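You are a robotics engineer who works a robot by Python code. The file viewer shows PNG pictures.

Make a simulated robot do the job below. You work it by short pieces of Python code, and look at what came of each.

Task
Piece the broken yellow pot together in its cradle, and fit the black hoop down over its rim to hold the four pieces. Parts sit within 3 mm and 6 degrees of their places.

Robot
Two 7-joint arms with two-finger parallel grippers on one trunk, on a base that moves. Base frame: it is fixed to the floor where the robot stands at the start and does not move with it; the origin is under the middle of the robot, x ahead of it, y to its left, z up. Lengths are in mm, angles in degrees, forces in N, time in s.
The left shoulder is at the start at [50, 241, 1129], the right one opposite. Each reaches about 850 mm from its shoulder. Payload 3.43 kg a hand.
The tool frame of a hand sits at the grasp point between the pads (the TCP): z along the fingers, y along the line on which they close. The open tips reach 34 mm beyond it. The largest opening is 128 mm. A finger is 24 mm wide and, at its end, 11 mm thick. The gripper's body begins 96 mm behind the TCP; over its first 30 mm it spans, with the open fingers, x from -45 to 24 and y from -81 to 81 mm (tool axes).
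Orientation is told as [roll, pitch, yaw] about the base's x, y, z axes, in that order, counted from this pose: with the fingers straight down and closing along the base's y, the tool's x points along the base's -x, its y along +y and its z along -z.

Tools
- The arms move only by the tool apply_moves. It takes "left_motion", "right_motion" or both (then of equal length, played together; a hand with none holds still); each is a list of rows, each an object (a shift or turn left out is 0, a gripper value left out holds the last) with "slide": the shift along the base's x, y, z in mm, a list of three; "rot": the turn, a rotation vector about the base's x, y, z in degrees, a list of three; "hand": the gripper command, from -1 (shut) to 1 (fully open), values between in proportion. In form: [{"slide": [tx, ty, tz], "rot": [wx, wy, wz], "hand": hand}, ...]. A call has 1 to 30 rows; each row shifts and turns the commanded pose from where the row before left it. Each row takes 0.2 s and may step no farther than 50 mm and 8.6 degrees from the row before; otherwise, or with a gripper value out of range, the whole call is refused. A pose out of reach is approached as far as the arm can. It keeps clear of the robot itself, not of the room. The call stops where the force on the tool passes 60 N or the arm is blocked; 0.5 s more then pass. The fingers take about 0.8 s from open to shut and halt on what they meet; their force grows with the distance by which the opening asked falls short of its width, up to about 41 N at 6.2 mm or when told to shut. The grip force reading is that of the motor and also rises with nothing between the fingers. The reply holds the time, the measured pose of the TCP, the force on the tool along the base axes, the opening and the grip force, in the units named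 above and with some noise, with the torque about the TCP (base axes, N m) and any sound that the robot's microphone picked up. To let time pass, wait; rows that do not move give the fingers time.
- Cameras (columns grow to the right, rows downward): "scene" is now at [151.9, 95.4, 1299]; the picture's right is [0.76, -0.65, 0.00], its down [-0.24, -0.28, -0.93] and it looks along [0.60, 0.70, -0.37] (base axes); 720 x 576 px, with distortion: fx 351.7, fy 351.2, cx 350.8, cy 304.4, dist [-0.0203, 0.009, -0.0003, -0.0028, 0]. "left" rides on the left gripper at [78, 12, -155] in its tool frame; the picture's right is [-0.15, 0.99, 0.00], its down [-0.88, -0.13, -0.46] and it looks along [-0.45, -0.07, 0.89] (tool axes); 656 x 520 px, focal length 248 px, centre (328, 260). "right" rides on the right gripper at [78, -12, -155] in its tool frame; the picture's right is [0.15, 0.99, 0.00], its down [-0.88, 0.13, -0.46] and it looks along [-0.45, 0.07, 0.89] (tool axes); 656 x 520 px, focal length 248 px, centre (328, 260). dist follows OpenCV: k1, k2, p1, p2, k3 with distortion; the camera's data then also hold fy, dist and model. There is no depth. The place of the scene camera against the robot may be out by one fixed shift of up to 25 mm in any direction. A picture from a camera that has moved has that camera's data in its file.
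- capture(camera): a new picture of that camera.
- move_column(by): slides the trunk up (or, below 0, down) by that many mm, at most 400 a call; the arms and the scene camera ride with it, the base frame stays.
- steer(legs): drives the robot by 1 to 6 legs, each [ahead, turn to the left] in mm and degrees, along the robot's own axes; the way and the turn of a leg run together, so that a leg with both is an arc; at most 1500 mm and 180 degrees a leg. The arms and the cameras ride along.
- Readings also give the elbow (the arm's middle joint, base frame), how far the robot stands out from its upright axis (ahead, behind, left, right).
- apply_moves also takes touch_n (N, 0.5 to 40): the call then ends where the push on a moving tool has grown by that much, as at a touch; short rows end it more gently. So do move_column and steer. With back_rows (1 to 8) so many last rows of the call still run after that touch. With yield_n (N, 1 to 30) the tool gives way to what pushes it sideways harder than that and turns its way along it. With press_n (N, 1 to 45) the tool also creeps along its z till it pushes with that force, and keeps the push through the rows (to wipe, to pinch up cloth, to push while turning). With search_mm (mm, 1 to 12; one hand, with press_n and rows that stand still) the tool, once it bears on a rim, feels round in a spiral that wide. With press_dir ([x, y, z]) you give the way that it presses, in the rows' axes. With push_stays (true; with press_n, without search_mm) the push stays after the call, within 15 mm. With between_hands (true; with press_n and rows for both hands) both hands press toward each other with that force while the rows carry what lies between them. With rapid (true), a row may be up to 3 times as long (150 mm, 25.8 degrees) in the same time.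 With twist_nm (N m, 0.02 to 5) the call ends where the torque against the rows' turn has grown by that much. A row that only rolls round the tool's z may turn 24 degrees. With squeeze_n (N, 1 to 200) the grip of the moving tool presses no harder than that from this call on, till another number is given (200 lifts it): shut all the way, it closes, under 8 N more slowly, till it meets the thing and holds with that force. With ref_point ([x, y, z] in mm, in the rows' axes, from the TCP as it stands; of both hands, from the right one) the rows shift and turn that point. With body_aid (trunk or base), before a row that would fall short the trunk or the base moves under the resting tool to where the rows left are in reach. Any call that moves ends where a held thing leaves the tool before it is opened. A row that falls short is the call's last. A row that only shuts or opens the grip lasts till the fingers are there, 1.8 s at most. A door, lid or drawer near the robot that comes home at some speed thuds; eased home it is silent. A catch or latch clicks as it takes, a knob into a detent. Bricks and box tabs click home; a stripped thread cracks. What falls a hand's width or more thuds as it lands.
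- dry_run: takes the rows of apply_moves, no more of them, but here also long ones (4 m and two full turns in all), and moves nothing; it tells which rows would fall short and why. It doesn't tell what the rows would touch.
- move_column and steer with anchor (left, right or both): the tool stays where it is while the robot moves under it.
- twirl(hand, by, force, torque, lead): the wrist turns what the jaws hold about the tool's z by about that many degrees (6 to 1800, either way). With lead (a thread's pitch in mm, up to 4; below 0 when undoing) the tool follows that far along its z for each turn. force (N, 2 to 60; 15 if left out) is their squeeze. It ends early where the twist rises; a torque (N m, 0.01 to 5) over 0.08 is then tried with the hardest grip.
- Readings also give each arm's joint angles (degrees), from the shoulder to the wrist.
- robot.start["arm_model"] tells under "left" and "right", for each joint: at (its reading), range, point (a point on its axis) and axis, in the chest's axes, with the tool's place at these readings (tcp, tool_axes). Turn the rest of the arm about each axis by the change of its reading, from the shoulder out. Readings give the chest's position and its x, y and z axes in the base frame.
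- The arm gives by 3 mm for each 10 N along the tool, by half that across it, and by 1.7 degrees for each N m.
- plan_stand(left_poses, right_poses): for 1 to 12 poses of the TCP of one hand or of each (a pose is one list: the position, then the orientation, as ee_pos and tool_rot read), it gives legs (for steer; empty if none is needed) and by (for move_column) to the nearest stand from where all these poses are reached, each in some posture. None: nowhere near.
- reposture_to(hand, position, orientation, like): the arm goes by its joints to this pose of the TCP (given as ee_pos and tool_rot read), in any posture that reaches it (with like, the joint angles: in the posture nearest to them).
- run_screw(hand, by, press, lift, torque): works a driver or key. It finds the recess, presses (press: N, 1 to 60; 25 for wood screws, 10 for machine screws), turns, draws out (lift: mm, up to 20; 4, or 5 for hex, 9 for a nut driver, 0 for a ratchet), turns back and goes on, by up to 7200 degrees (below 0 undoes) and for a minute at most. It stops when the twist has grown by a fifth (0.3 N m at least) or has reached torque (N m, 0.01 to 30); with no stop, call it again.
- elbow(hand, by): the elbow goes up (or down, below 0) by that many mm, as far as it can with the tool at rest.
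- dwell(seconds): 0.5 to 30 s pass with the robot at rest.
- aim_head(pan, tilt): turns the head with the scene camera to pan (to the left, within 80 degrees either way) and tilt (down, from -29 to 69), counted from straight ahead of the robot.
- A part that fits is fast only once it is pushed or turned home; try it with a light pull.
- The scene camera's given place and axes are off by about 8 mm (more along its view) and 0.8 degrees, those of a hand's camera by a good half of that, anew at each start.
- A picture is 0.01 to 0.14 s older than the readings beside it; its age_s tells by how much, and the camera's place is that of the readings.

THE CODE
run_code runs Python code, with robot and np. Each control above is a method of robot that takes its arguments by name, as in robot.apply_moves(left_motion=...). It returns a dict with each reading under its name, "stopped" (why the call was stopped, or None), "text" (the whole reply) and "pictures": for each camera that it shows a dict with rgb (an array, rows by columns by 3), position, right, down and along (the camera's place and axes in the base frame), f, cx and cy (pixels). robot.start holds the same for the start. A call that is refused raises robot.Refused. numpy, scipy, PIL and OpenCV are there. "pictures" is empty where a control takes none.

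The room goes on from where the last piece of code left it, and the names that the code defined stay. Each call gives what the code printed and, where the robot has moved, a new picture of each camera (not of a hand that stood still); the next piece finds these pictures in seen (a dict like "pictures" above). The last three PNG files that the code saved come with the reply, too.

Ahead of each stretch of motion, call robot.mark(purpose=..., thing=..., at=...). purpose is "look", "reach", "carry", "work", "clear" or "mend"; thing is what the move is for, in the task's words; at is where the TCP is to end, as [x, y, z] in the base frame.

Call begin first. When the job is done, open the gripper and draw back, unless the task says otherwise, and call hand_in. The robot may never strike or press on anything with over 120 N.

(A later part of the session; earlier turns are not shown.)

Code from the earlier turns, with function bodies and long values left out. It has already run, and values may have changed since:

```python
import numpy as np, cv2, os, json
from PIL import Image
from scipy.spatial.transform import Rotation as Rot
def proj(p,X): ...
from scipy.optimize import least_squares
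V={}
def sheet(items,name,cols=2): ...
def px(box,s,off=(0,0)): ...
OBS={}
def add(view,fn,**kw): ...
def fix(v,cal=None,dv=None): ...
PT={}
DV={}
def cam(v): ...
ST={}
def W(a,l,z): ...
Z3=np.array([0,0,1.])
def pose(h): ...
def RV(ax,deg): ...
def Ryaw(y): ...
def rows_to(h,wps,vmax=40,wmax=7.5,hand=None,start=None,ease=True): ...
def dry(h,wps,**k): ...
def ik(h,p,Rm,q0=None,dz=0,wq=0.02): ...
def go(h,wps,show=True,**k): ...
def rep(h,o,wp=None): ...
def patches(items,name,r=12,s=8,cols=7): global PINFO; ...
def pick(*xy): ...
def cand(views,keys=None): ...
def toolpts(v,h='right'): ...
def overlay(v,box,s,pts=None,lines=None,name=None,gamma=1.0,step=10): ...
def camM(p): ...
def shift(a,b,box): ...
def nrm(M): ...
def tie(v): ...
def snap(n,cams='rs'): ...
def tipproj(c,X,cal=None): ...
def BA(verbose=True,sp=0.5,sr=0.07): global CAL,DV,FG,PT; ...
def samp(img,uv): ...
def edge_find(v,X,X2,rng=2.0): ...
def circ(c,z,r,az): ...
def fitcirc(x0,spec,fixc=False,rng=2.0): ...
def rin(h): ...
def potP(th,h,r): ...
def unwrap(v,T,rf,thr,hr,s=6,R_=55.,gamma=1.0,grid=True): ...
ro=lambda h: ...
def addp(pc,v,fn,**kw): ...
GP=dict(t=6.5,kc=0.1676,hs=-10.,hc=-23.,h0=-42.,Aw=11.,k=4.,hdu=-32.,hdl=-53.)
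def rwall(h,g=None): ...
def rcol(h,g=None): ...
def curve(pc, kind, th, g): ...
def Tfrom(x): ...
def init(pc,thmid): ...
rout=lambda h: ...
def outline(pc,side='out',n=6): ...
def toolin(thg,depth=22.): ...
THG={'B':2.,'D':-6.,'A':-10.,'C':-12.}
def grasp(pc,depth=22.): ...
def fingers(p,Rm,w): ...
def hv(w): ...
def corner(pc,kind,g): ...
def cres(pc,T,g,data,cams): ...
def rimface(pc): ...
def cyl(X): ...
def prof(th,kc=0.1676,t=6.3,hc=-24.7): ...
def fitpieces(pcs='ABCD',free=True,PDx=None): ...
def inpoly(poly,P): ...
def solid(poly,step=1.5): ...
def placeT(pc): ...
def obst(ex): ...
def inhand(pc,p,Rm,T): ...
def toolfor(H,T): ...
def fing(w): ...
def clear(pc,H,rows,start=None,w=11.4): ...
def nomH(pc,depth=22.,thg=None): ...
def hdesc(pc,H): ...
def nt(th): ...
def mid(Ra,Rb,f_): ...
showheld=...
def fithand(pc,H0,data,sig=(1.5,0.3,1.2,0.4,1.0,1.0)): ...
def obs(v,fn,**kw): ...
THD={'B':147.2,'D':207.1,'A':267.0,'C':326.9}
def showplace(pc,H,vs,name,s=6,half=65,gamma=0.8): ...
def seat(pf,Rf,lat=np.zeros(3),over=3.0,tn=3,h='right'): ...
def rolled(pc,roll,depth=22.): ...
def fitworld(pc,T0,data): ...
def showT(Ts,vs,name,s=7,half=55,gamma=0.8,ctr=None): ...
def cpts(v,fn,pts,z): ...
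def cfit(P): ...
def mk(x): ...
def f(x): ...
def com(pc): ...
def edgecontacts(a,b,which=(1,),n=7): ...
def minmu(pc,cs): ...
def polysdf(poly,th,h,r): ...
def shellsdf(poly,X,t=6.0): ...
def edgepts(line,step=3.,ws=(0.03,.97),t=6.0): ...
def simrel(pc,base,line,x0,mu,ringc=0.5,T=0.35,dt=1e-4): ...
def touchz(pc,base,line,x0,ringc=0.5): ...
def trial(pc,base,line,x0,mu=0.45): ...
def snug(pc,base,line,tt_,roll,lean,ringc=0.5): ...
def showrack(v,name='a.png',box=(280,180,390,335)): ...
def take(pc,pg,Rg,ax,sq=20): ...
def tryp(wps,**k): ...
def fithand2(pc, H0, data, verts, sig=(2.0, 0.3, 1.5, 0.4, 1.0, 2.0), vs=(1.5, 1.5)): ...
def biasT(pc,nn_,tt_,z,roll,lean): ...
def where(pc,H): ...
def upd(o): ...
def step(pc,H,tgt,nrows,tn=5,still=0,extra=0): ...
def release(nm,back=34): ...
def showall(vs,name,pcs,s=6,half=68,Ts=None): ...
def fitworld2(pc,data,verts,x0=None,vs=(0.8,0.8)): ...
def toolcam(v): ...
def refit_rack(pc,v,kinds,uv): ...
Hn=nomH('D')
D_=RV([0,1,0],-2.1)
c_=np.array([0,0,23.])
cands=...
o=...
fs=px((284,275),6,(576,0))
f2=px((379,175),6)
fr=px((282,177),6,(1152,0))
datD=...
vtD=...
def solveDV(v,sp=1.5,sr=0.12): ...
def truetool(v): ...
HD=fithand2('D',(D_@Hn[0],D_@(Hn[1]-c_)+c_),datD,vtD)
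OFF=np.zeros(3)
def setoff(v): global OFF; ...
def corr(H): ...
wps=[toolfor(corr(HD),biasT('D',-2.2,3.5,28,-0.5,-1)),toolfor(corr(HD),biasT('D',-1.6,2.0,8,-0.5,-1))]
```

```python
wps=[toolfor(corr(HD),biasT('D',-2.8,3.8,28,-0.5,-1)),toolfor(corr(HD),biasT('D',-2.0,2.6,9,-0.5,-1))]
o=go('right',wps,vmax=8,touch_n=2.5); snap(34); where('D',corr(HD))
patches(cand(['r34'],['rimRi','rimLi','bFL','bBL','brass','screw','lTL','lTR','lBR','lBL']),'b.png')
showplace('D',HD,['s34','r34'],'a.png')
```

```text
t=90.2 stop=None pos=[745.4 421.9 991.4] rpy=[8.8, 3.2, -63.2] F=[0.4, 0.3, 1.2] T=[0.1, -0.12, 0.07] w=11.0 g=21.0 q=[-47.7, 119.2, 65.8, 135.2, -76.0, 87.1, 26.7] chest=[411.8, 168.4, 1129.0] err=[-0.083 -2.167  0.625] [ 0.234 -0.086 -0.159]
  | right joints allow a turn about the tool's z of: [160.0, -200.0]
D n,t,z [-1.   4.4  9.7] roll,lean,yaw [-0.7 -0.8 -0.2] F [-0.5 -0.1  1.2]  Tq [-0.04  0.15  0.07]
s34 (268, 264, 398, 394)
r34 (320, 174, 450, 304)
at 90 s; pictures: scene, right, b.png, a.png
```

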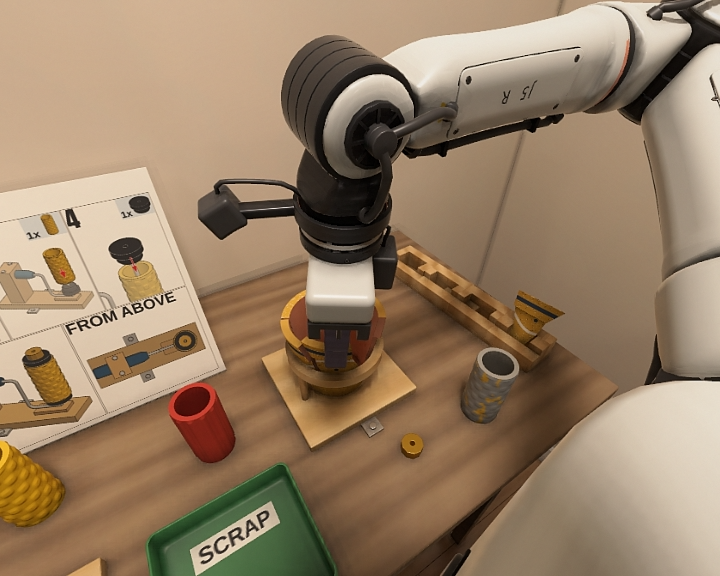

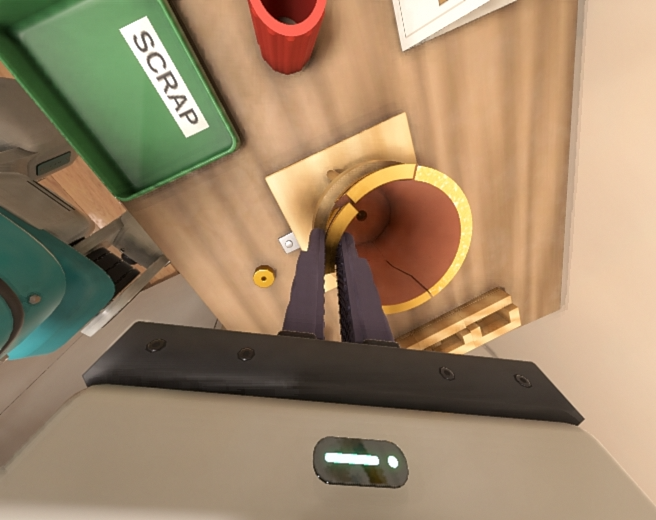

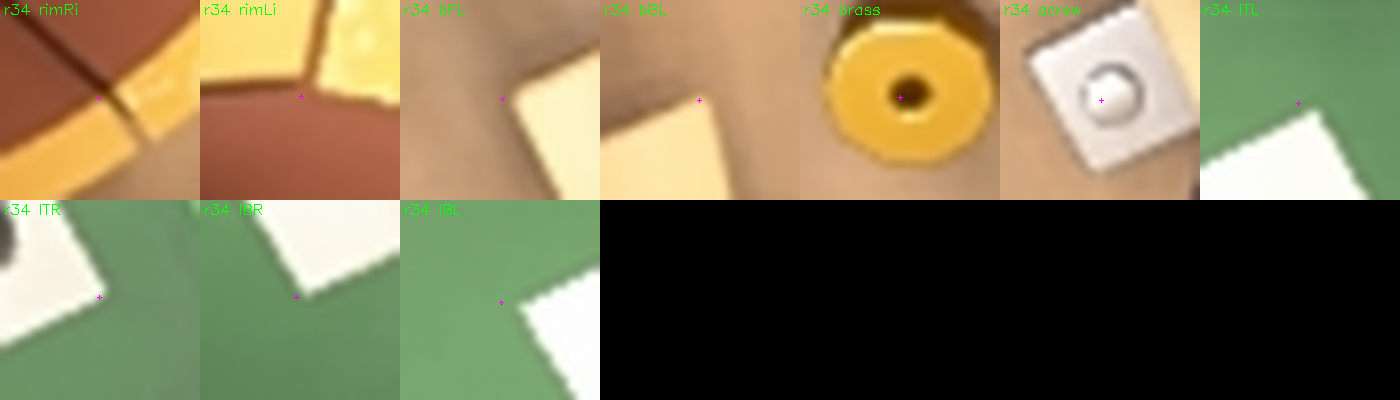

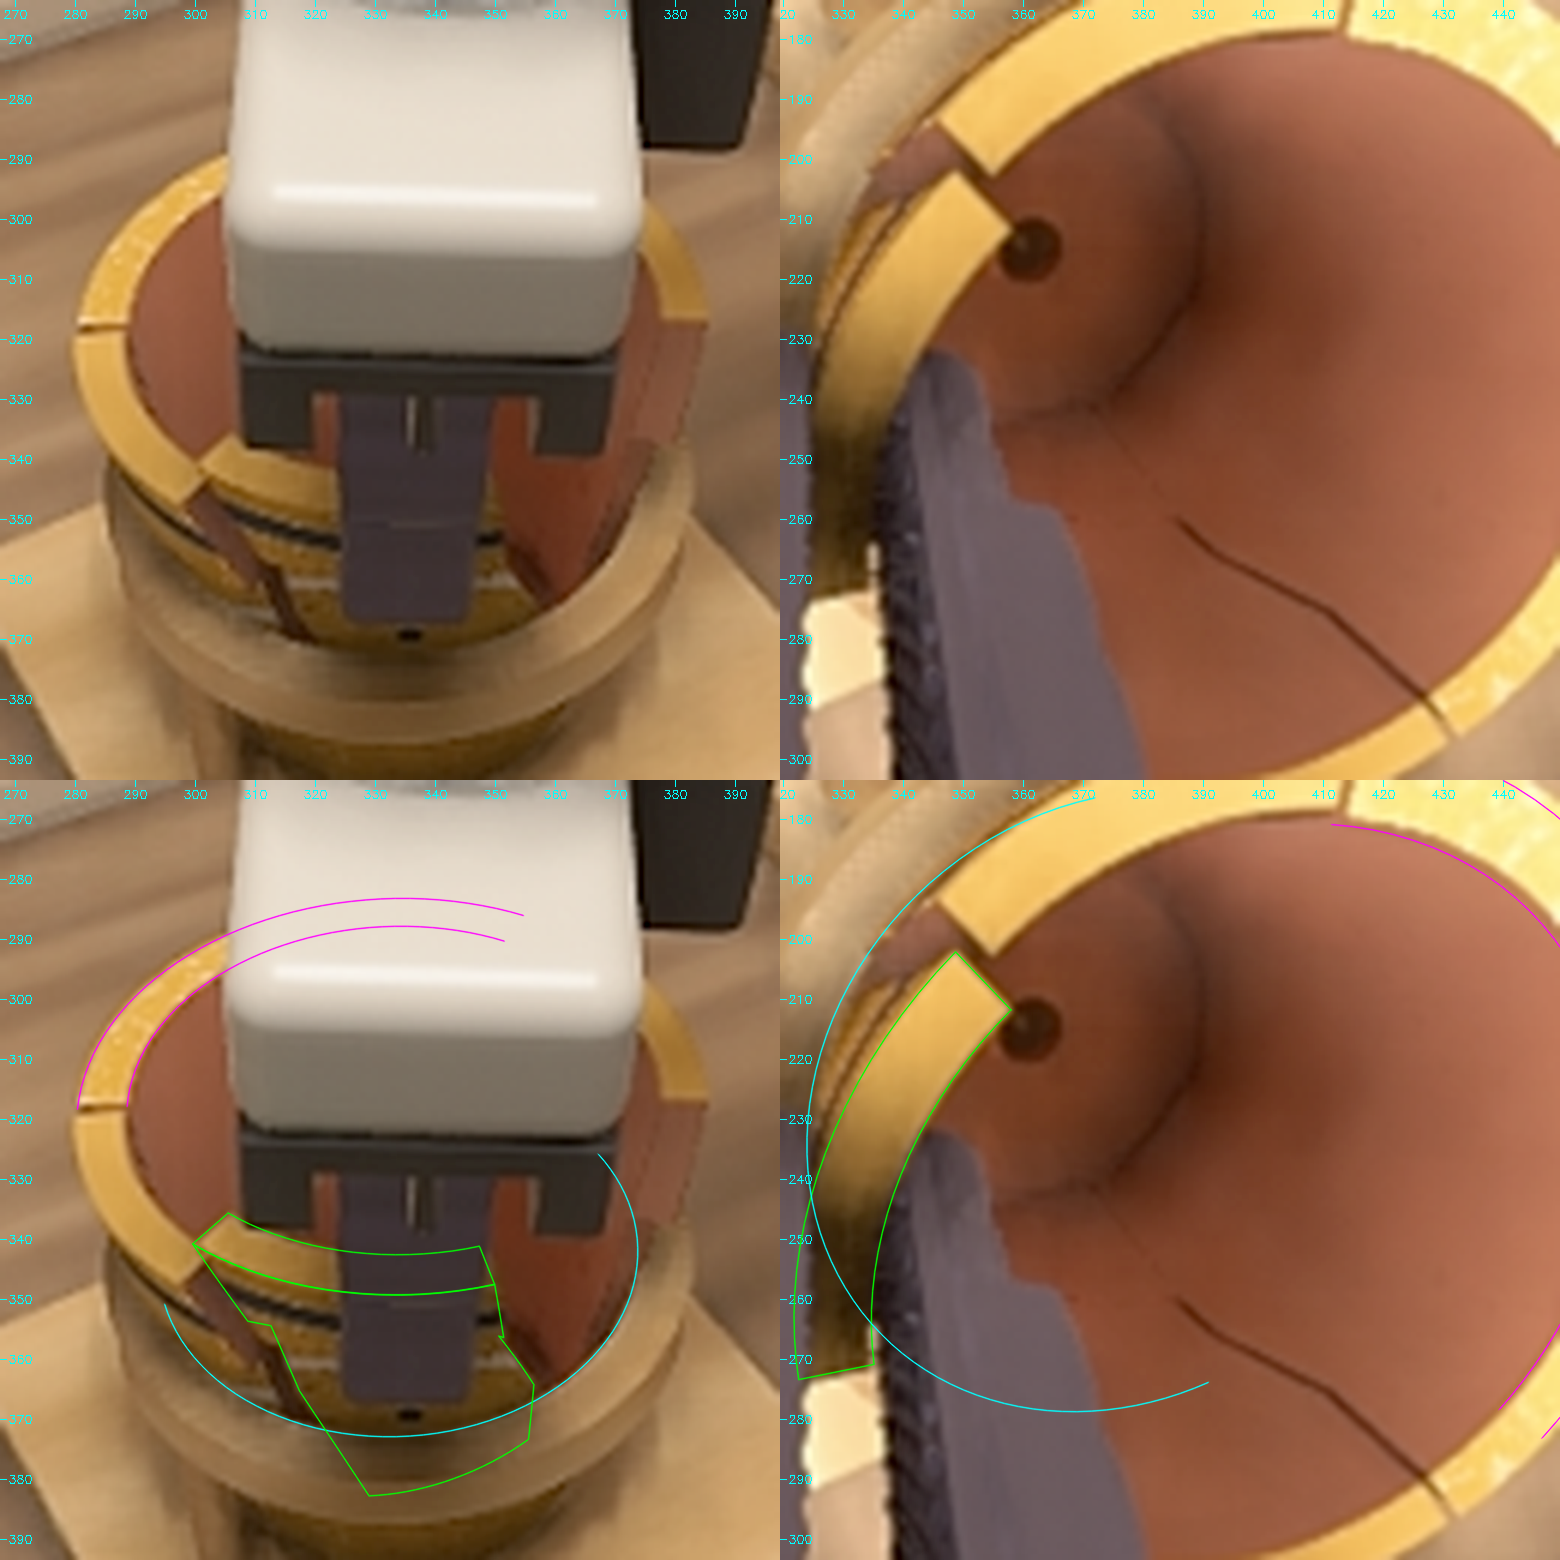

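```python
pick((112,89),(316,91),(513,93),(709,94),(910,92),(1112,95),(1316,109),(108,292),(305,298),(518,306))
solveDV('r34'); setoff('r34'); where('D',corr(HD))
o=step('D',corr(HD),(-1.3,1.4,4.5,-0.6,-1.1),4,tn=4); snap(35)
patches(cand(['r35'],['rimRi','rimLi','bFL','bBL','brass','screw','lTR','lBR']),'b.png',cols=8)
showplace('D',HD,['s35','r35'],'a.png')
```

```text
r34 DV [-0.72 -1.05  0.61 -0.01  0.04 -0.12] res [-0.3 -0.3 -0.1  0.2  0.   0.4  0.2  0.2 -0.   0.2 -0.3 -0.4  0.5  0.4  0.6 -0.3 -0.1 -0.2 -0.2  0.2] tcp offset [-0.9 -1.2  0.6]
D n,t,z [-0.2  3.5  9.4] roll,lean,yaw [-0.7 -0.8 -0.2] F [-0.5 -0.1  1.2]  Tq [-0.04  0.15  0.07]
t 91.3 None
D n,t,z [0.1 3.  5.2] roll,lean,yaw [-0.7 -1.1 -0.2] F [-0.6 -0.4 -0.7]  Tq [-0.04  0.04 -0.01]
s35 (268, 264, 398, 394)
r35 (322, 176, 452, 306)
at 91 s; pictures: scene, right, b.png, a.png
```

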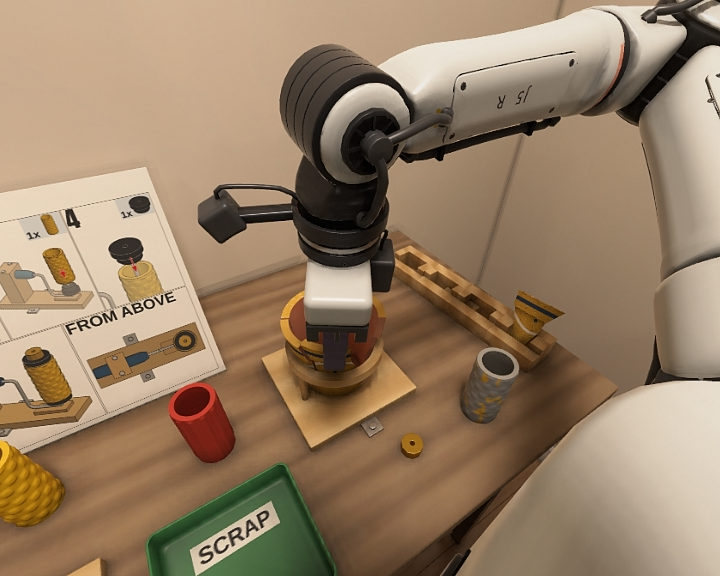

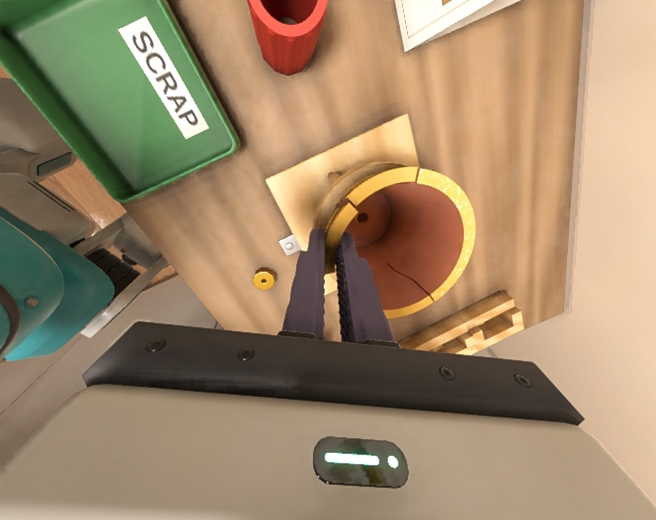

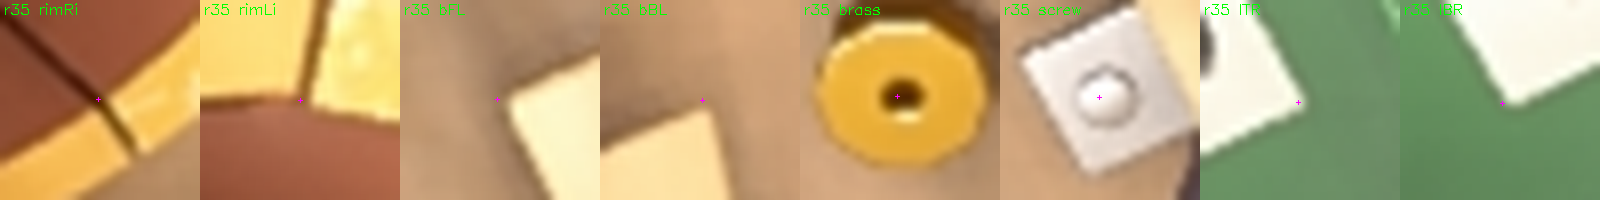

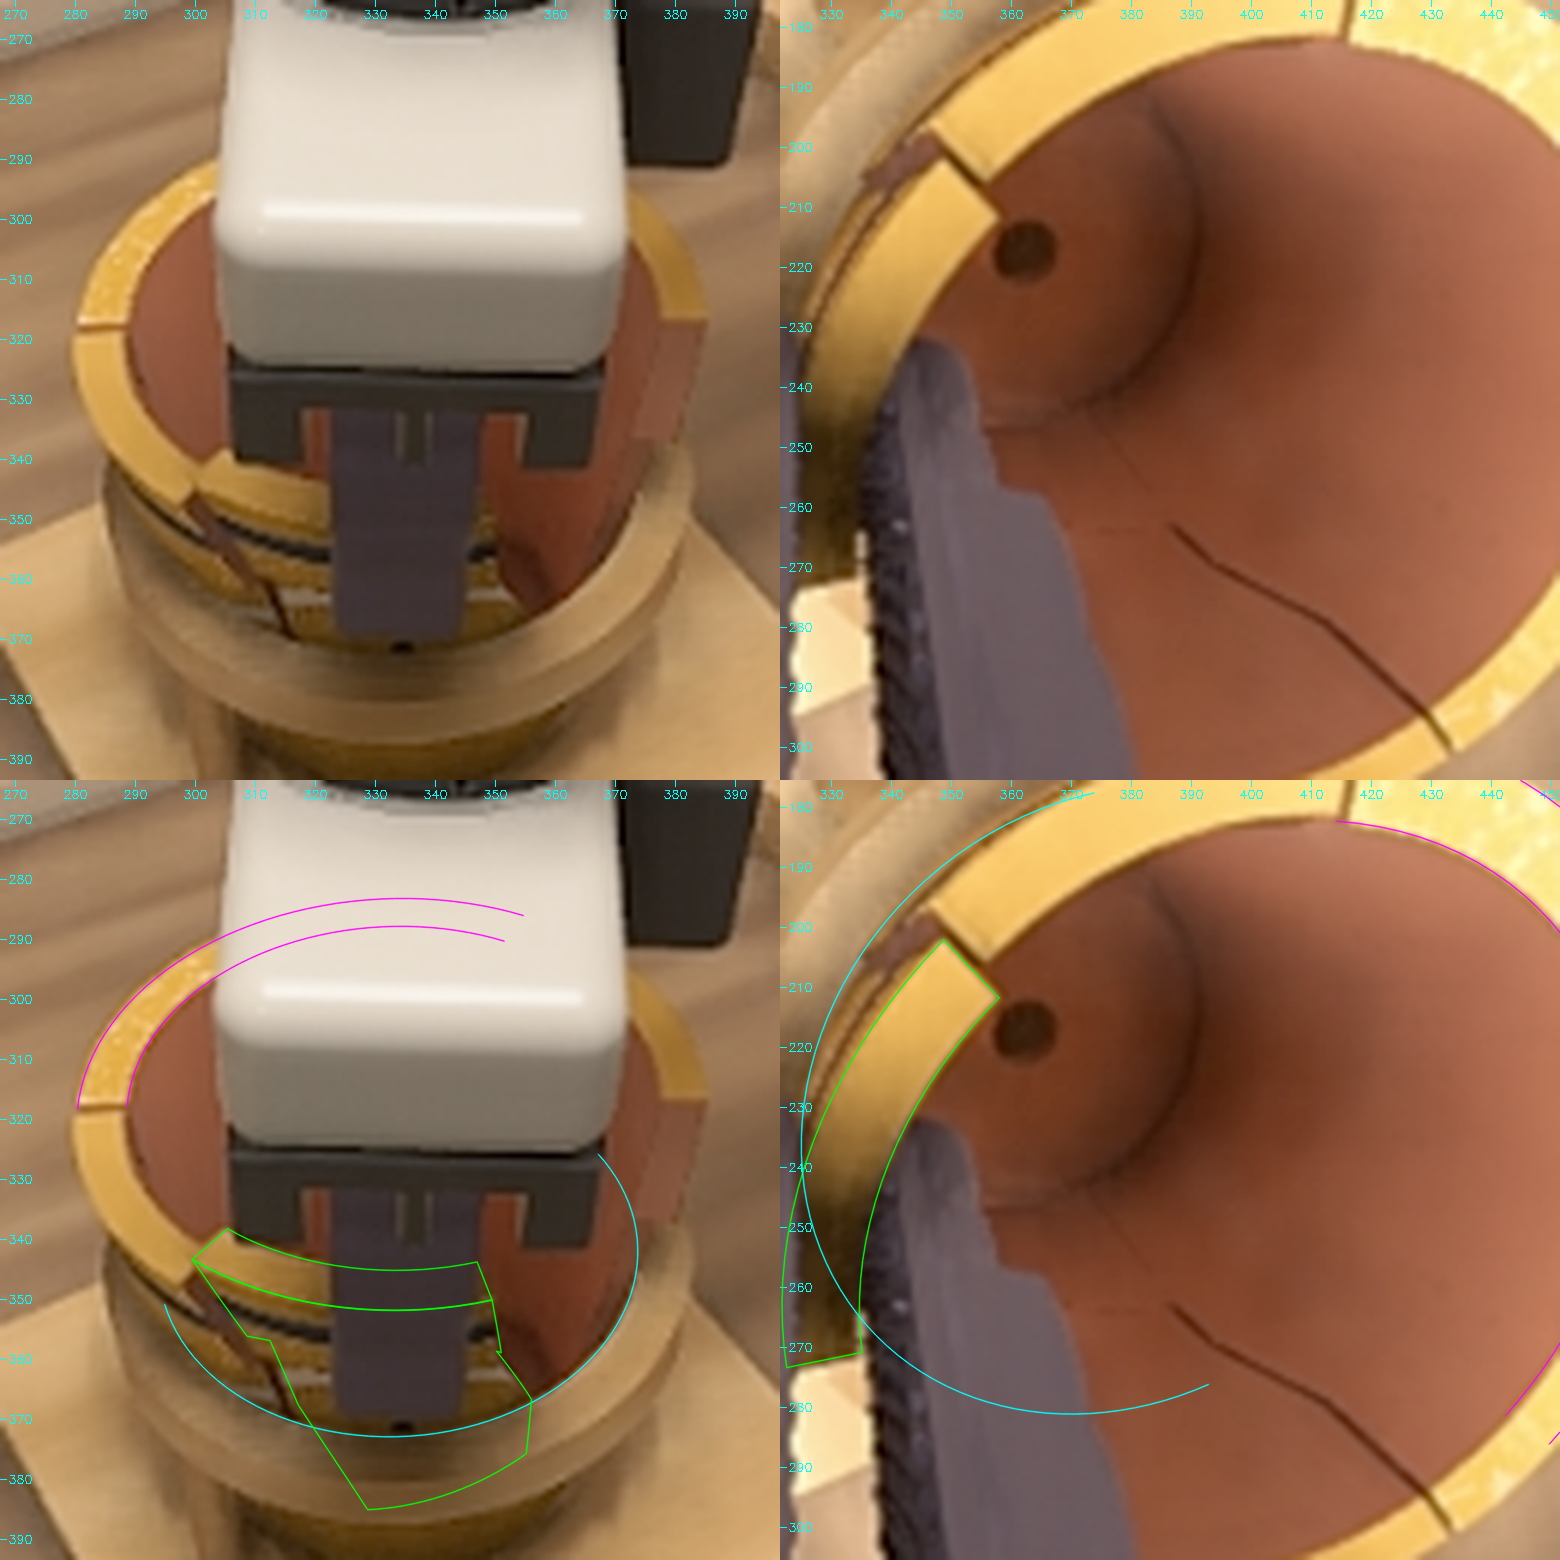

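```python
pick((105,101),(309,106),(506,99),(709,105),(902,96),(1107,97),(1307,104),(1512,108))
solveDV('r35'); setoff('r35'); where('D',corr(HD))
o=step('D',corr(HD),(-0.4,0.8,0.8,-0.6,-1.1),3,tn=5,extra=4,still=3); snap(36)
patches(cand(['r36'],['rimRi','rimLi','bFL','bBL','brass','screw','lTR','lBR']),'b.png',cols=8)
showplace('D',HD,['s36','r36'],'a.png')
```

```text
r35 DV [-1.03 -0.11  0.16 -0.04 -0.01  0.03] res [ 0.  -0.2 -0.1  0.  -0.   0.3  0.2  0.1 -0.1  0.1  0.1  0.1 -0.  -0.3  0.  -0.1] tcp offset [-1.  -0.2  0.2]
D n,t,z [-0.3  2.1  4.8] roll,lean,yaw [-0.7 -1.1 -0.2] F [-0.6 -0.4 -0.7]  Tq [-0.04  0.04 -0.01]
t 93.3 stopped in row 7 (right hand): the force on the tool changed by as much as was asked; the commanded pose now lies on the row's line, as far along as the tool got
D n,t,z [-0.3  0.5 -1.3] roll,lean,yaw [-0.2 -0.9  0.2] F [ 0.6  0.3 -0.6]  Tq [ 0.04 -0.02  0.01]
s36 (268, 265, 398, 395)
r36 (324, 180, 454, 310)
at 93 s; pictures: scene, right, b.png, a.png
```

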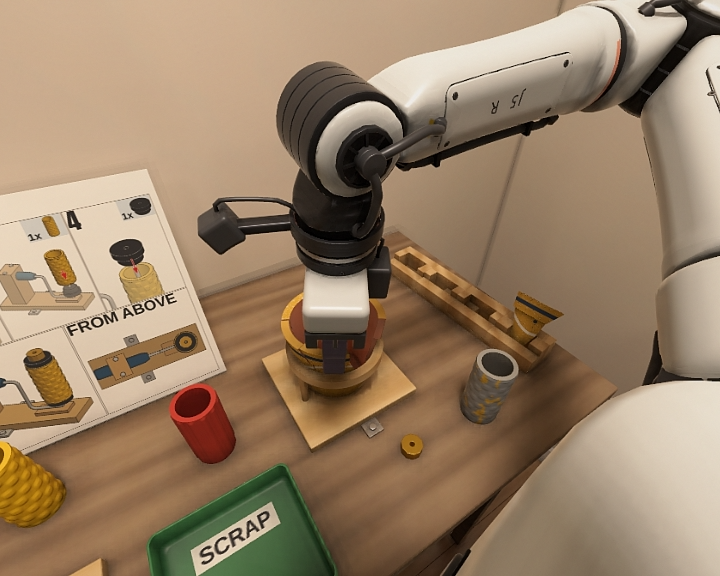

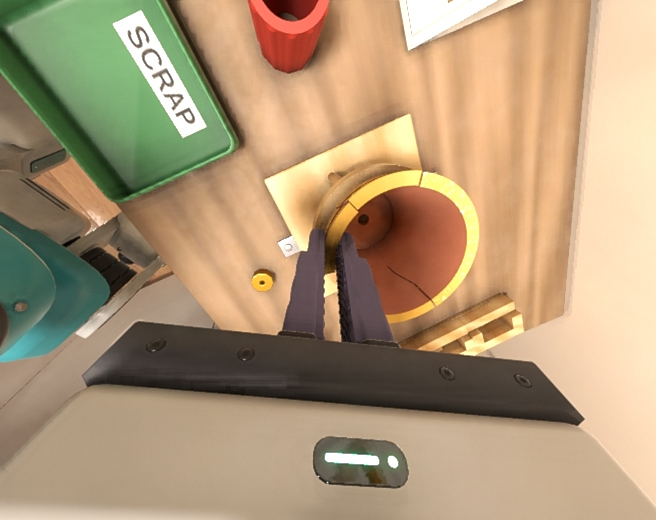

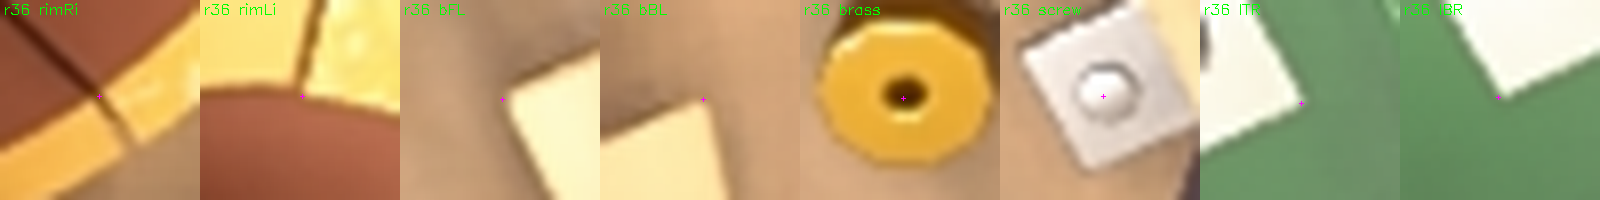

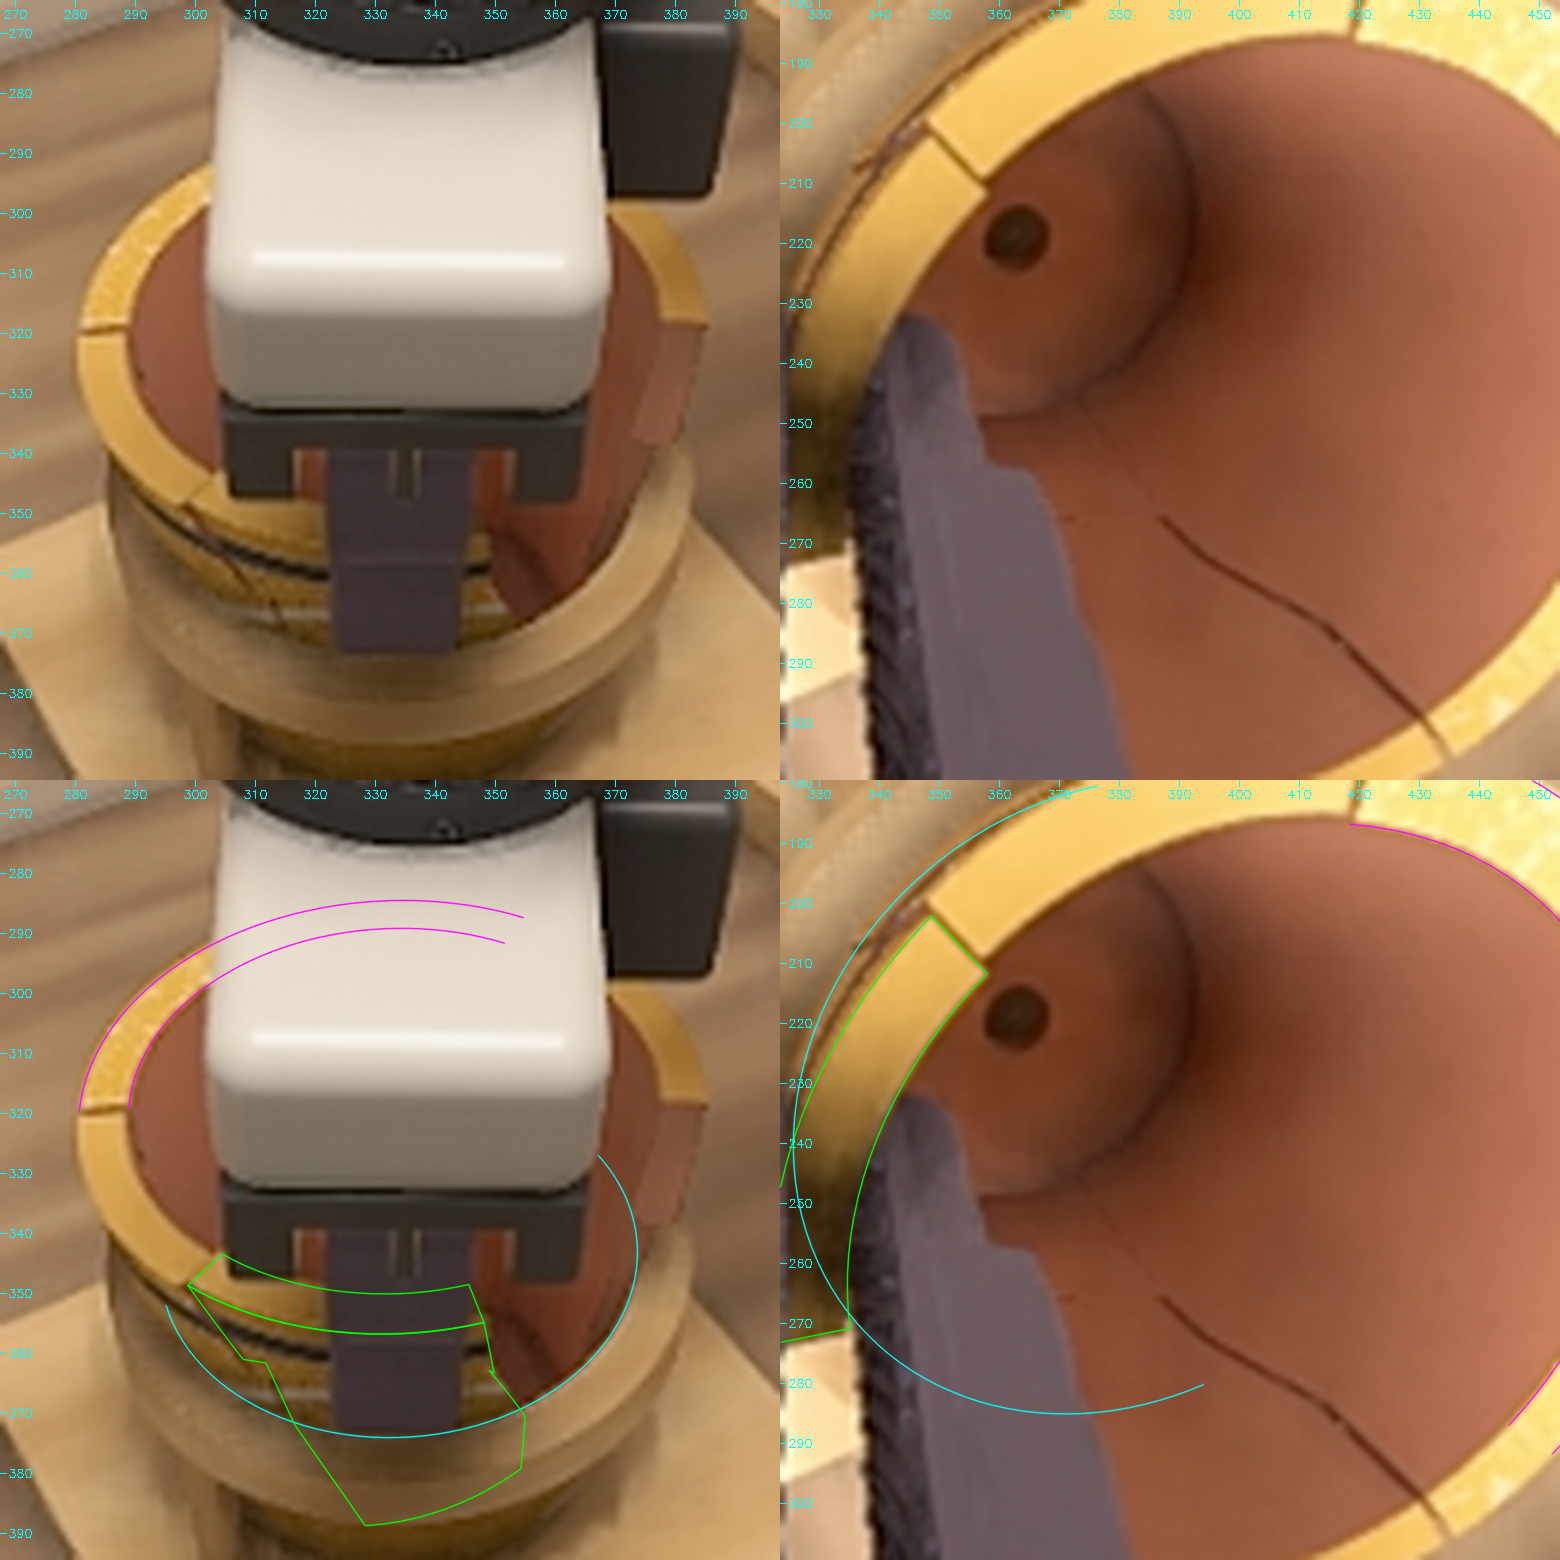

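```python
print(ST.keys())
print(pose('right'))
```

```text
dict_keys(['right_ee_pos', 'right_tool_rot', 'left_ee_pos', 'left_tool_rot', 'right_joint angles', 'left_joint angles', 'chest position', 'chest axes', 'right_width', 'left_width', 'stopped', 't', 'left_contact_force', 'left_ft_torque', 'left_gripper_force', 'left_elbow', 'right_contact_force', 'right_ft_torque', 'right_gripper_force', 'right_elbow', "right joints allow a turn about the tool's z of", 'trunk travel left (down, up)', 'robot x, y, heading', 'stands out', 'head pan, tilt', 'left_mean force', 'right_mean force', 'stopped in row 9 (right hand)', '_mean', 'stopped in row 5 (right hand)', 'stopped in row 7 (right hand)'])
(array([744.2, 423.8, 981.1]), array([[-0.457,  0.882,  0.113],
       [ 0.888,  0.446,  0.111],
       [ 0.047,  0.151, -0.987]]))
at 93 s; pictures: none, as the robot has not moved
```

```python
print(hdesc('D',HD))
where('D',HD); where('D',corr(HD))
print({k:ST[k] for k in ['right_joint angles','right_width','right_contact_force']})
```

```text
(array([ 0.65, -0.21,  1.38]), array([ 0.09, -2.55, -0.03]))
D n,t,z [-1.2  0.8 -1.5] roll,lean,yaw [-0.2 -0.9  0.2] F [ 0.6  0.3 -0.6]  Tq [ 0.04 -0.02  0.01]
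D n,t,z [-0.3  0.5 -1.3] roll,lean,yaw [-0.2 -0.9  0.2] F [ 0.6  0.3 -0.6]  Tq [ 0.04 -0.02  0.01]
{'right_joint angles': [-46.3, 120.6, 61.2, 135.0, -77.0, 84.0, 26.1], 'right_width': 11.0, 'right_contact_force': [-0.4, -0.5, -0.6]}
at 93 s; pictures: none, as the robot has not moved
```

```python
showall(['r36','s36'],'a.png','BCD')
Image.fromarray(V['r36']['rgb'].astype(np.uint8)).save('b.png')
Image.fromarray(V['s36']['rgb'].astype(np.uint8)).save('c.png')
```

```text
r36 (305, 161, 485, 341) 4.533333333333333
s36 (265, 255, 401, 391) 6.0
at 93 s; pictures: a.png, b.png, c.png
```

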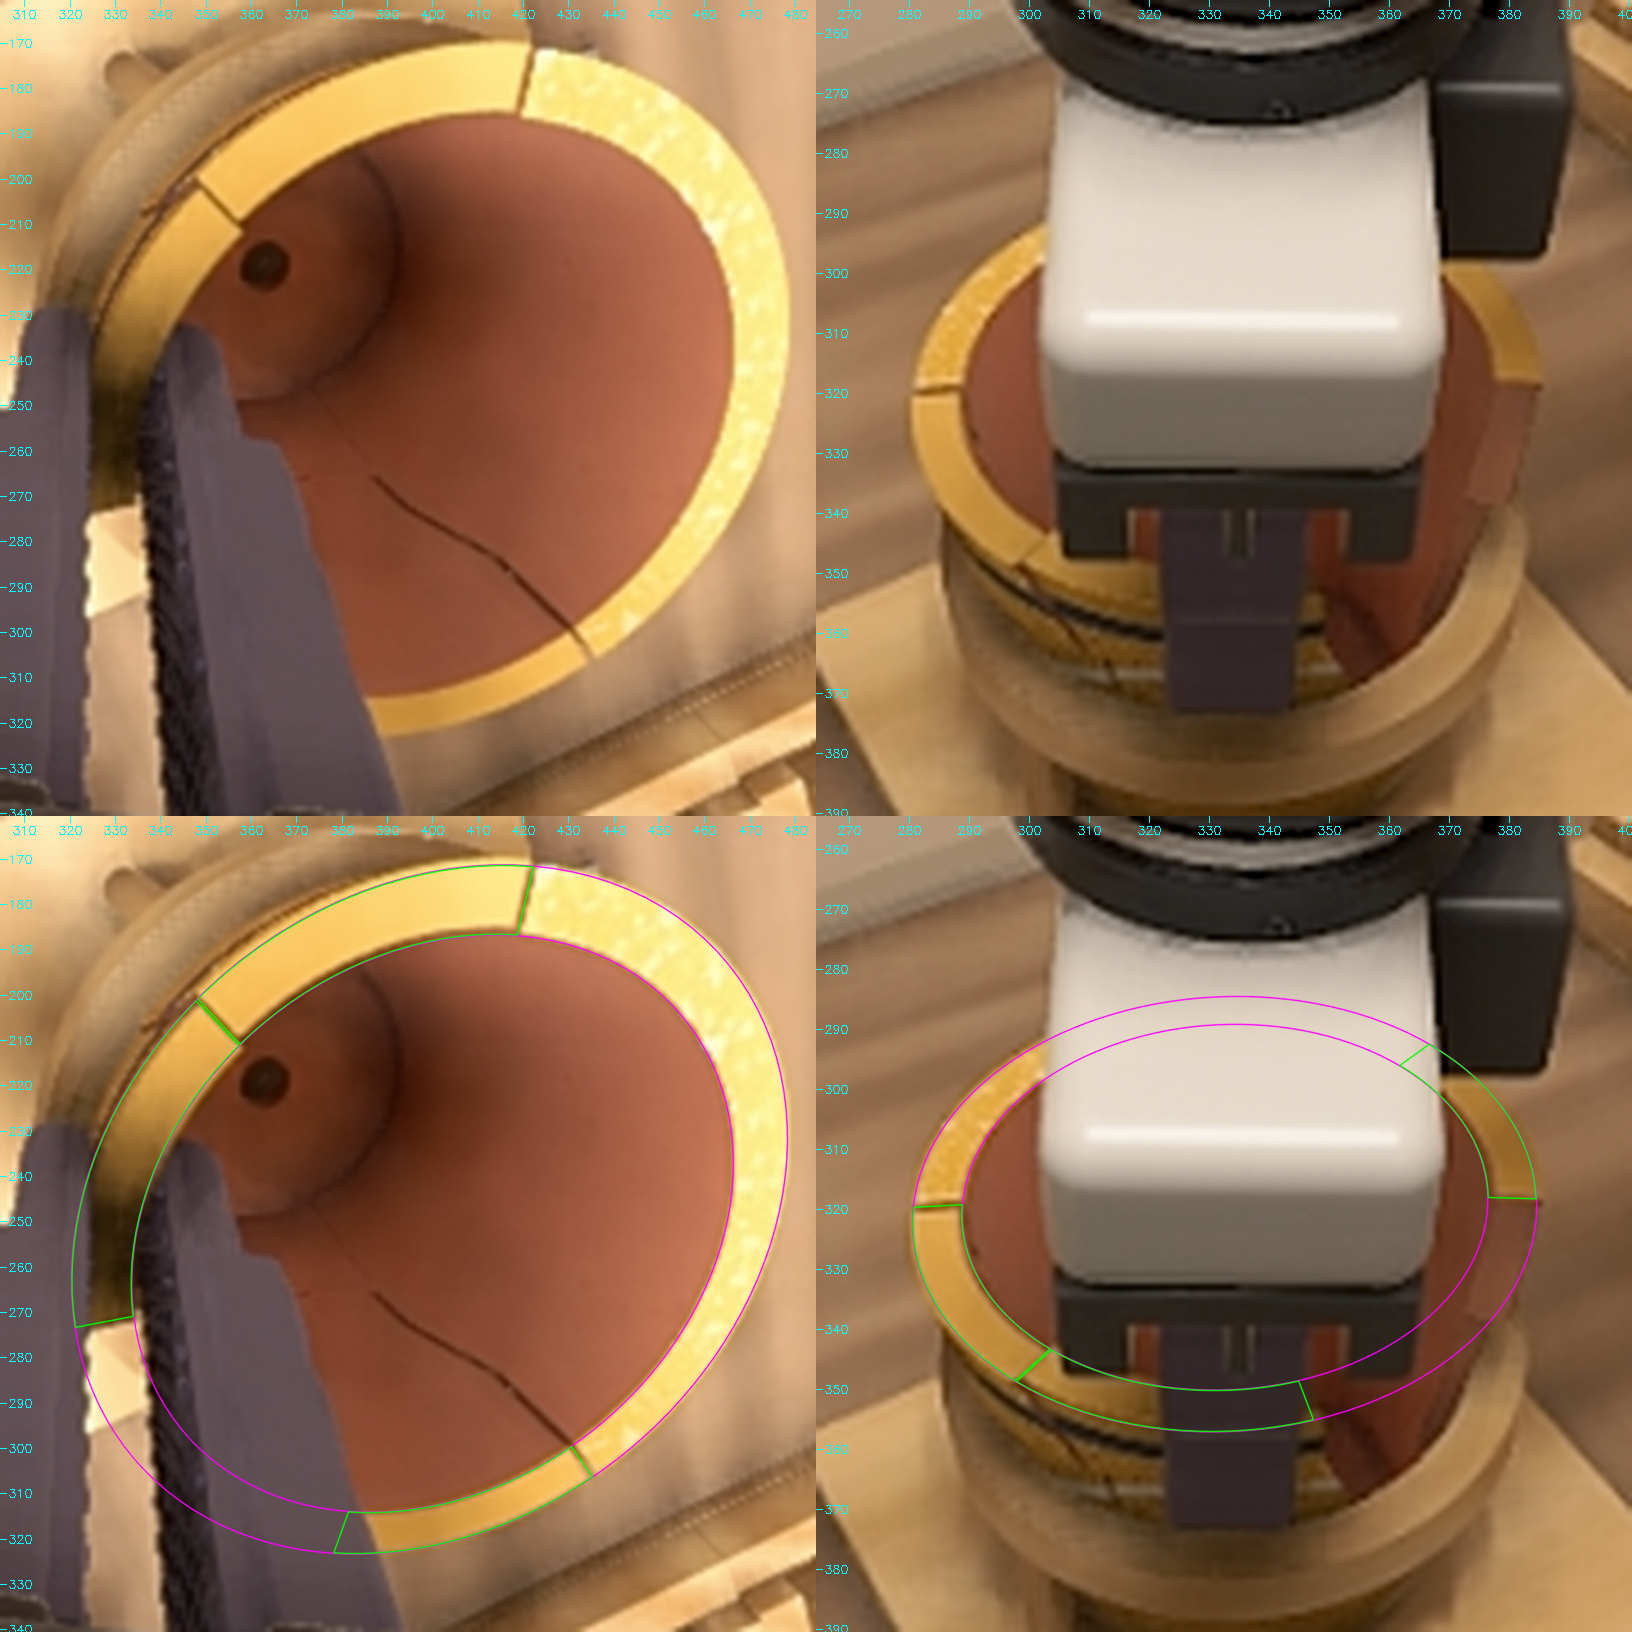

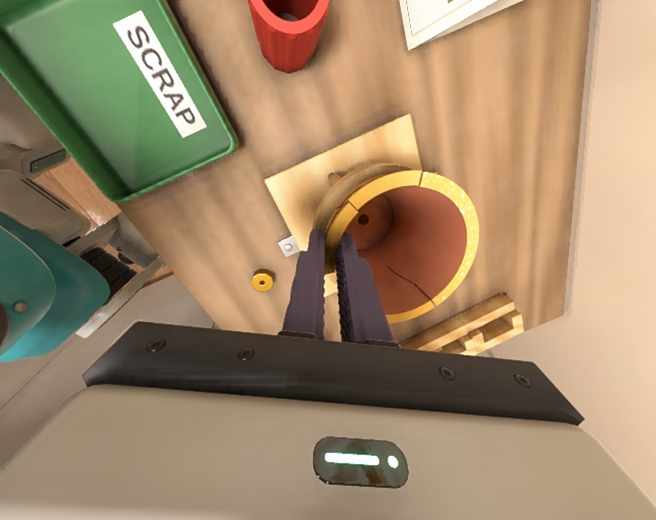

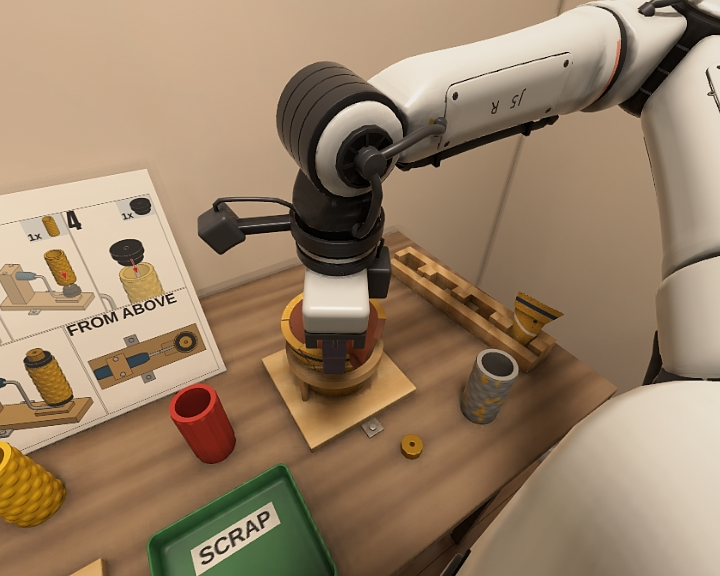

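```python
nD,tD=nt(THD['D']+THG['D'])
p,_=pose('right')
robot.mark(purpose="work",thing="third pot piece",at=[float(x) for x in p+0.6*nD-1.5*Z3])
d=0.3*nD-0.75*Z3
o=upd(robot.apply_moves(right_motion=[{'slide':[float(x) for x in d]}]*2+[{}]*4)); print(o['t'],o['stopped']); where('D',corr(HD))
snap(37); showall(['r37','s37'],'a.png','BCD')
```

```text
94.6 None
D n,t,z [-0.   0.2 -1.4] roll,lean,yaw [-0.1 -0.7  0.1] F [-1.5  2.1  2.4] mean Tq [ 0.15  0.14 -0.08]
r37 (305, 162, 485, 342) 4.533333333333333
s37 (264, 255, 400, 391) 6.0
at 95 s; pictures: scene, a.png
```

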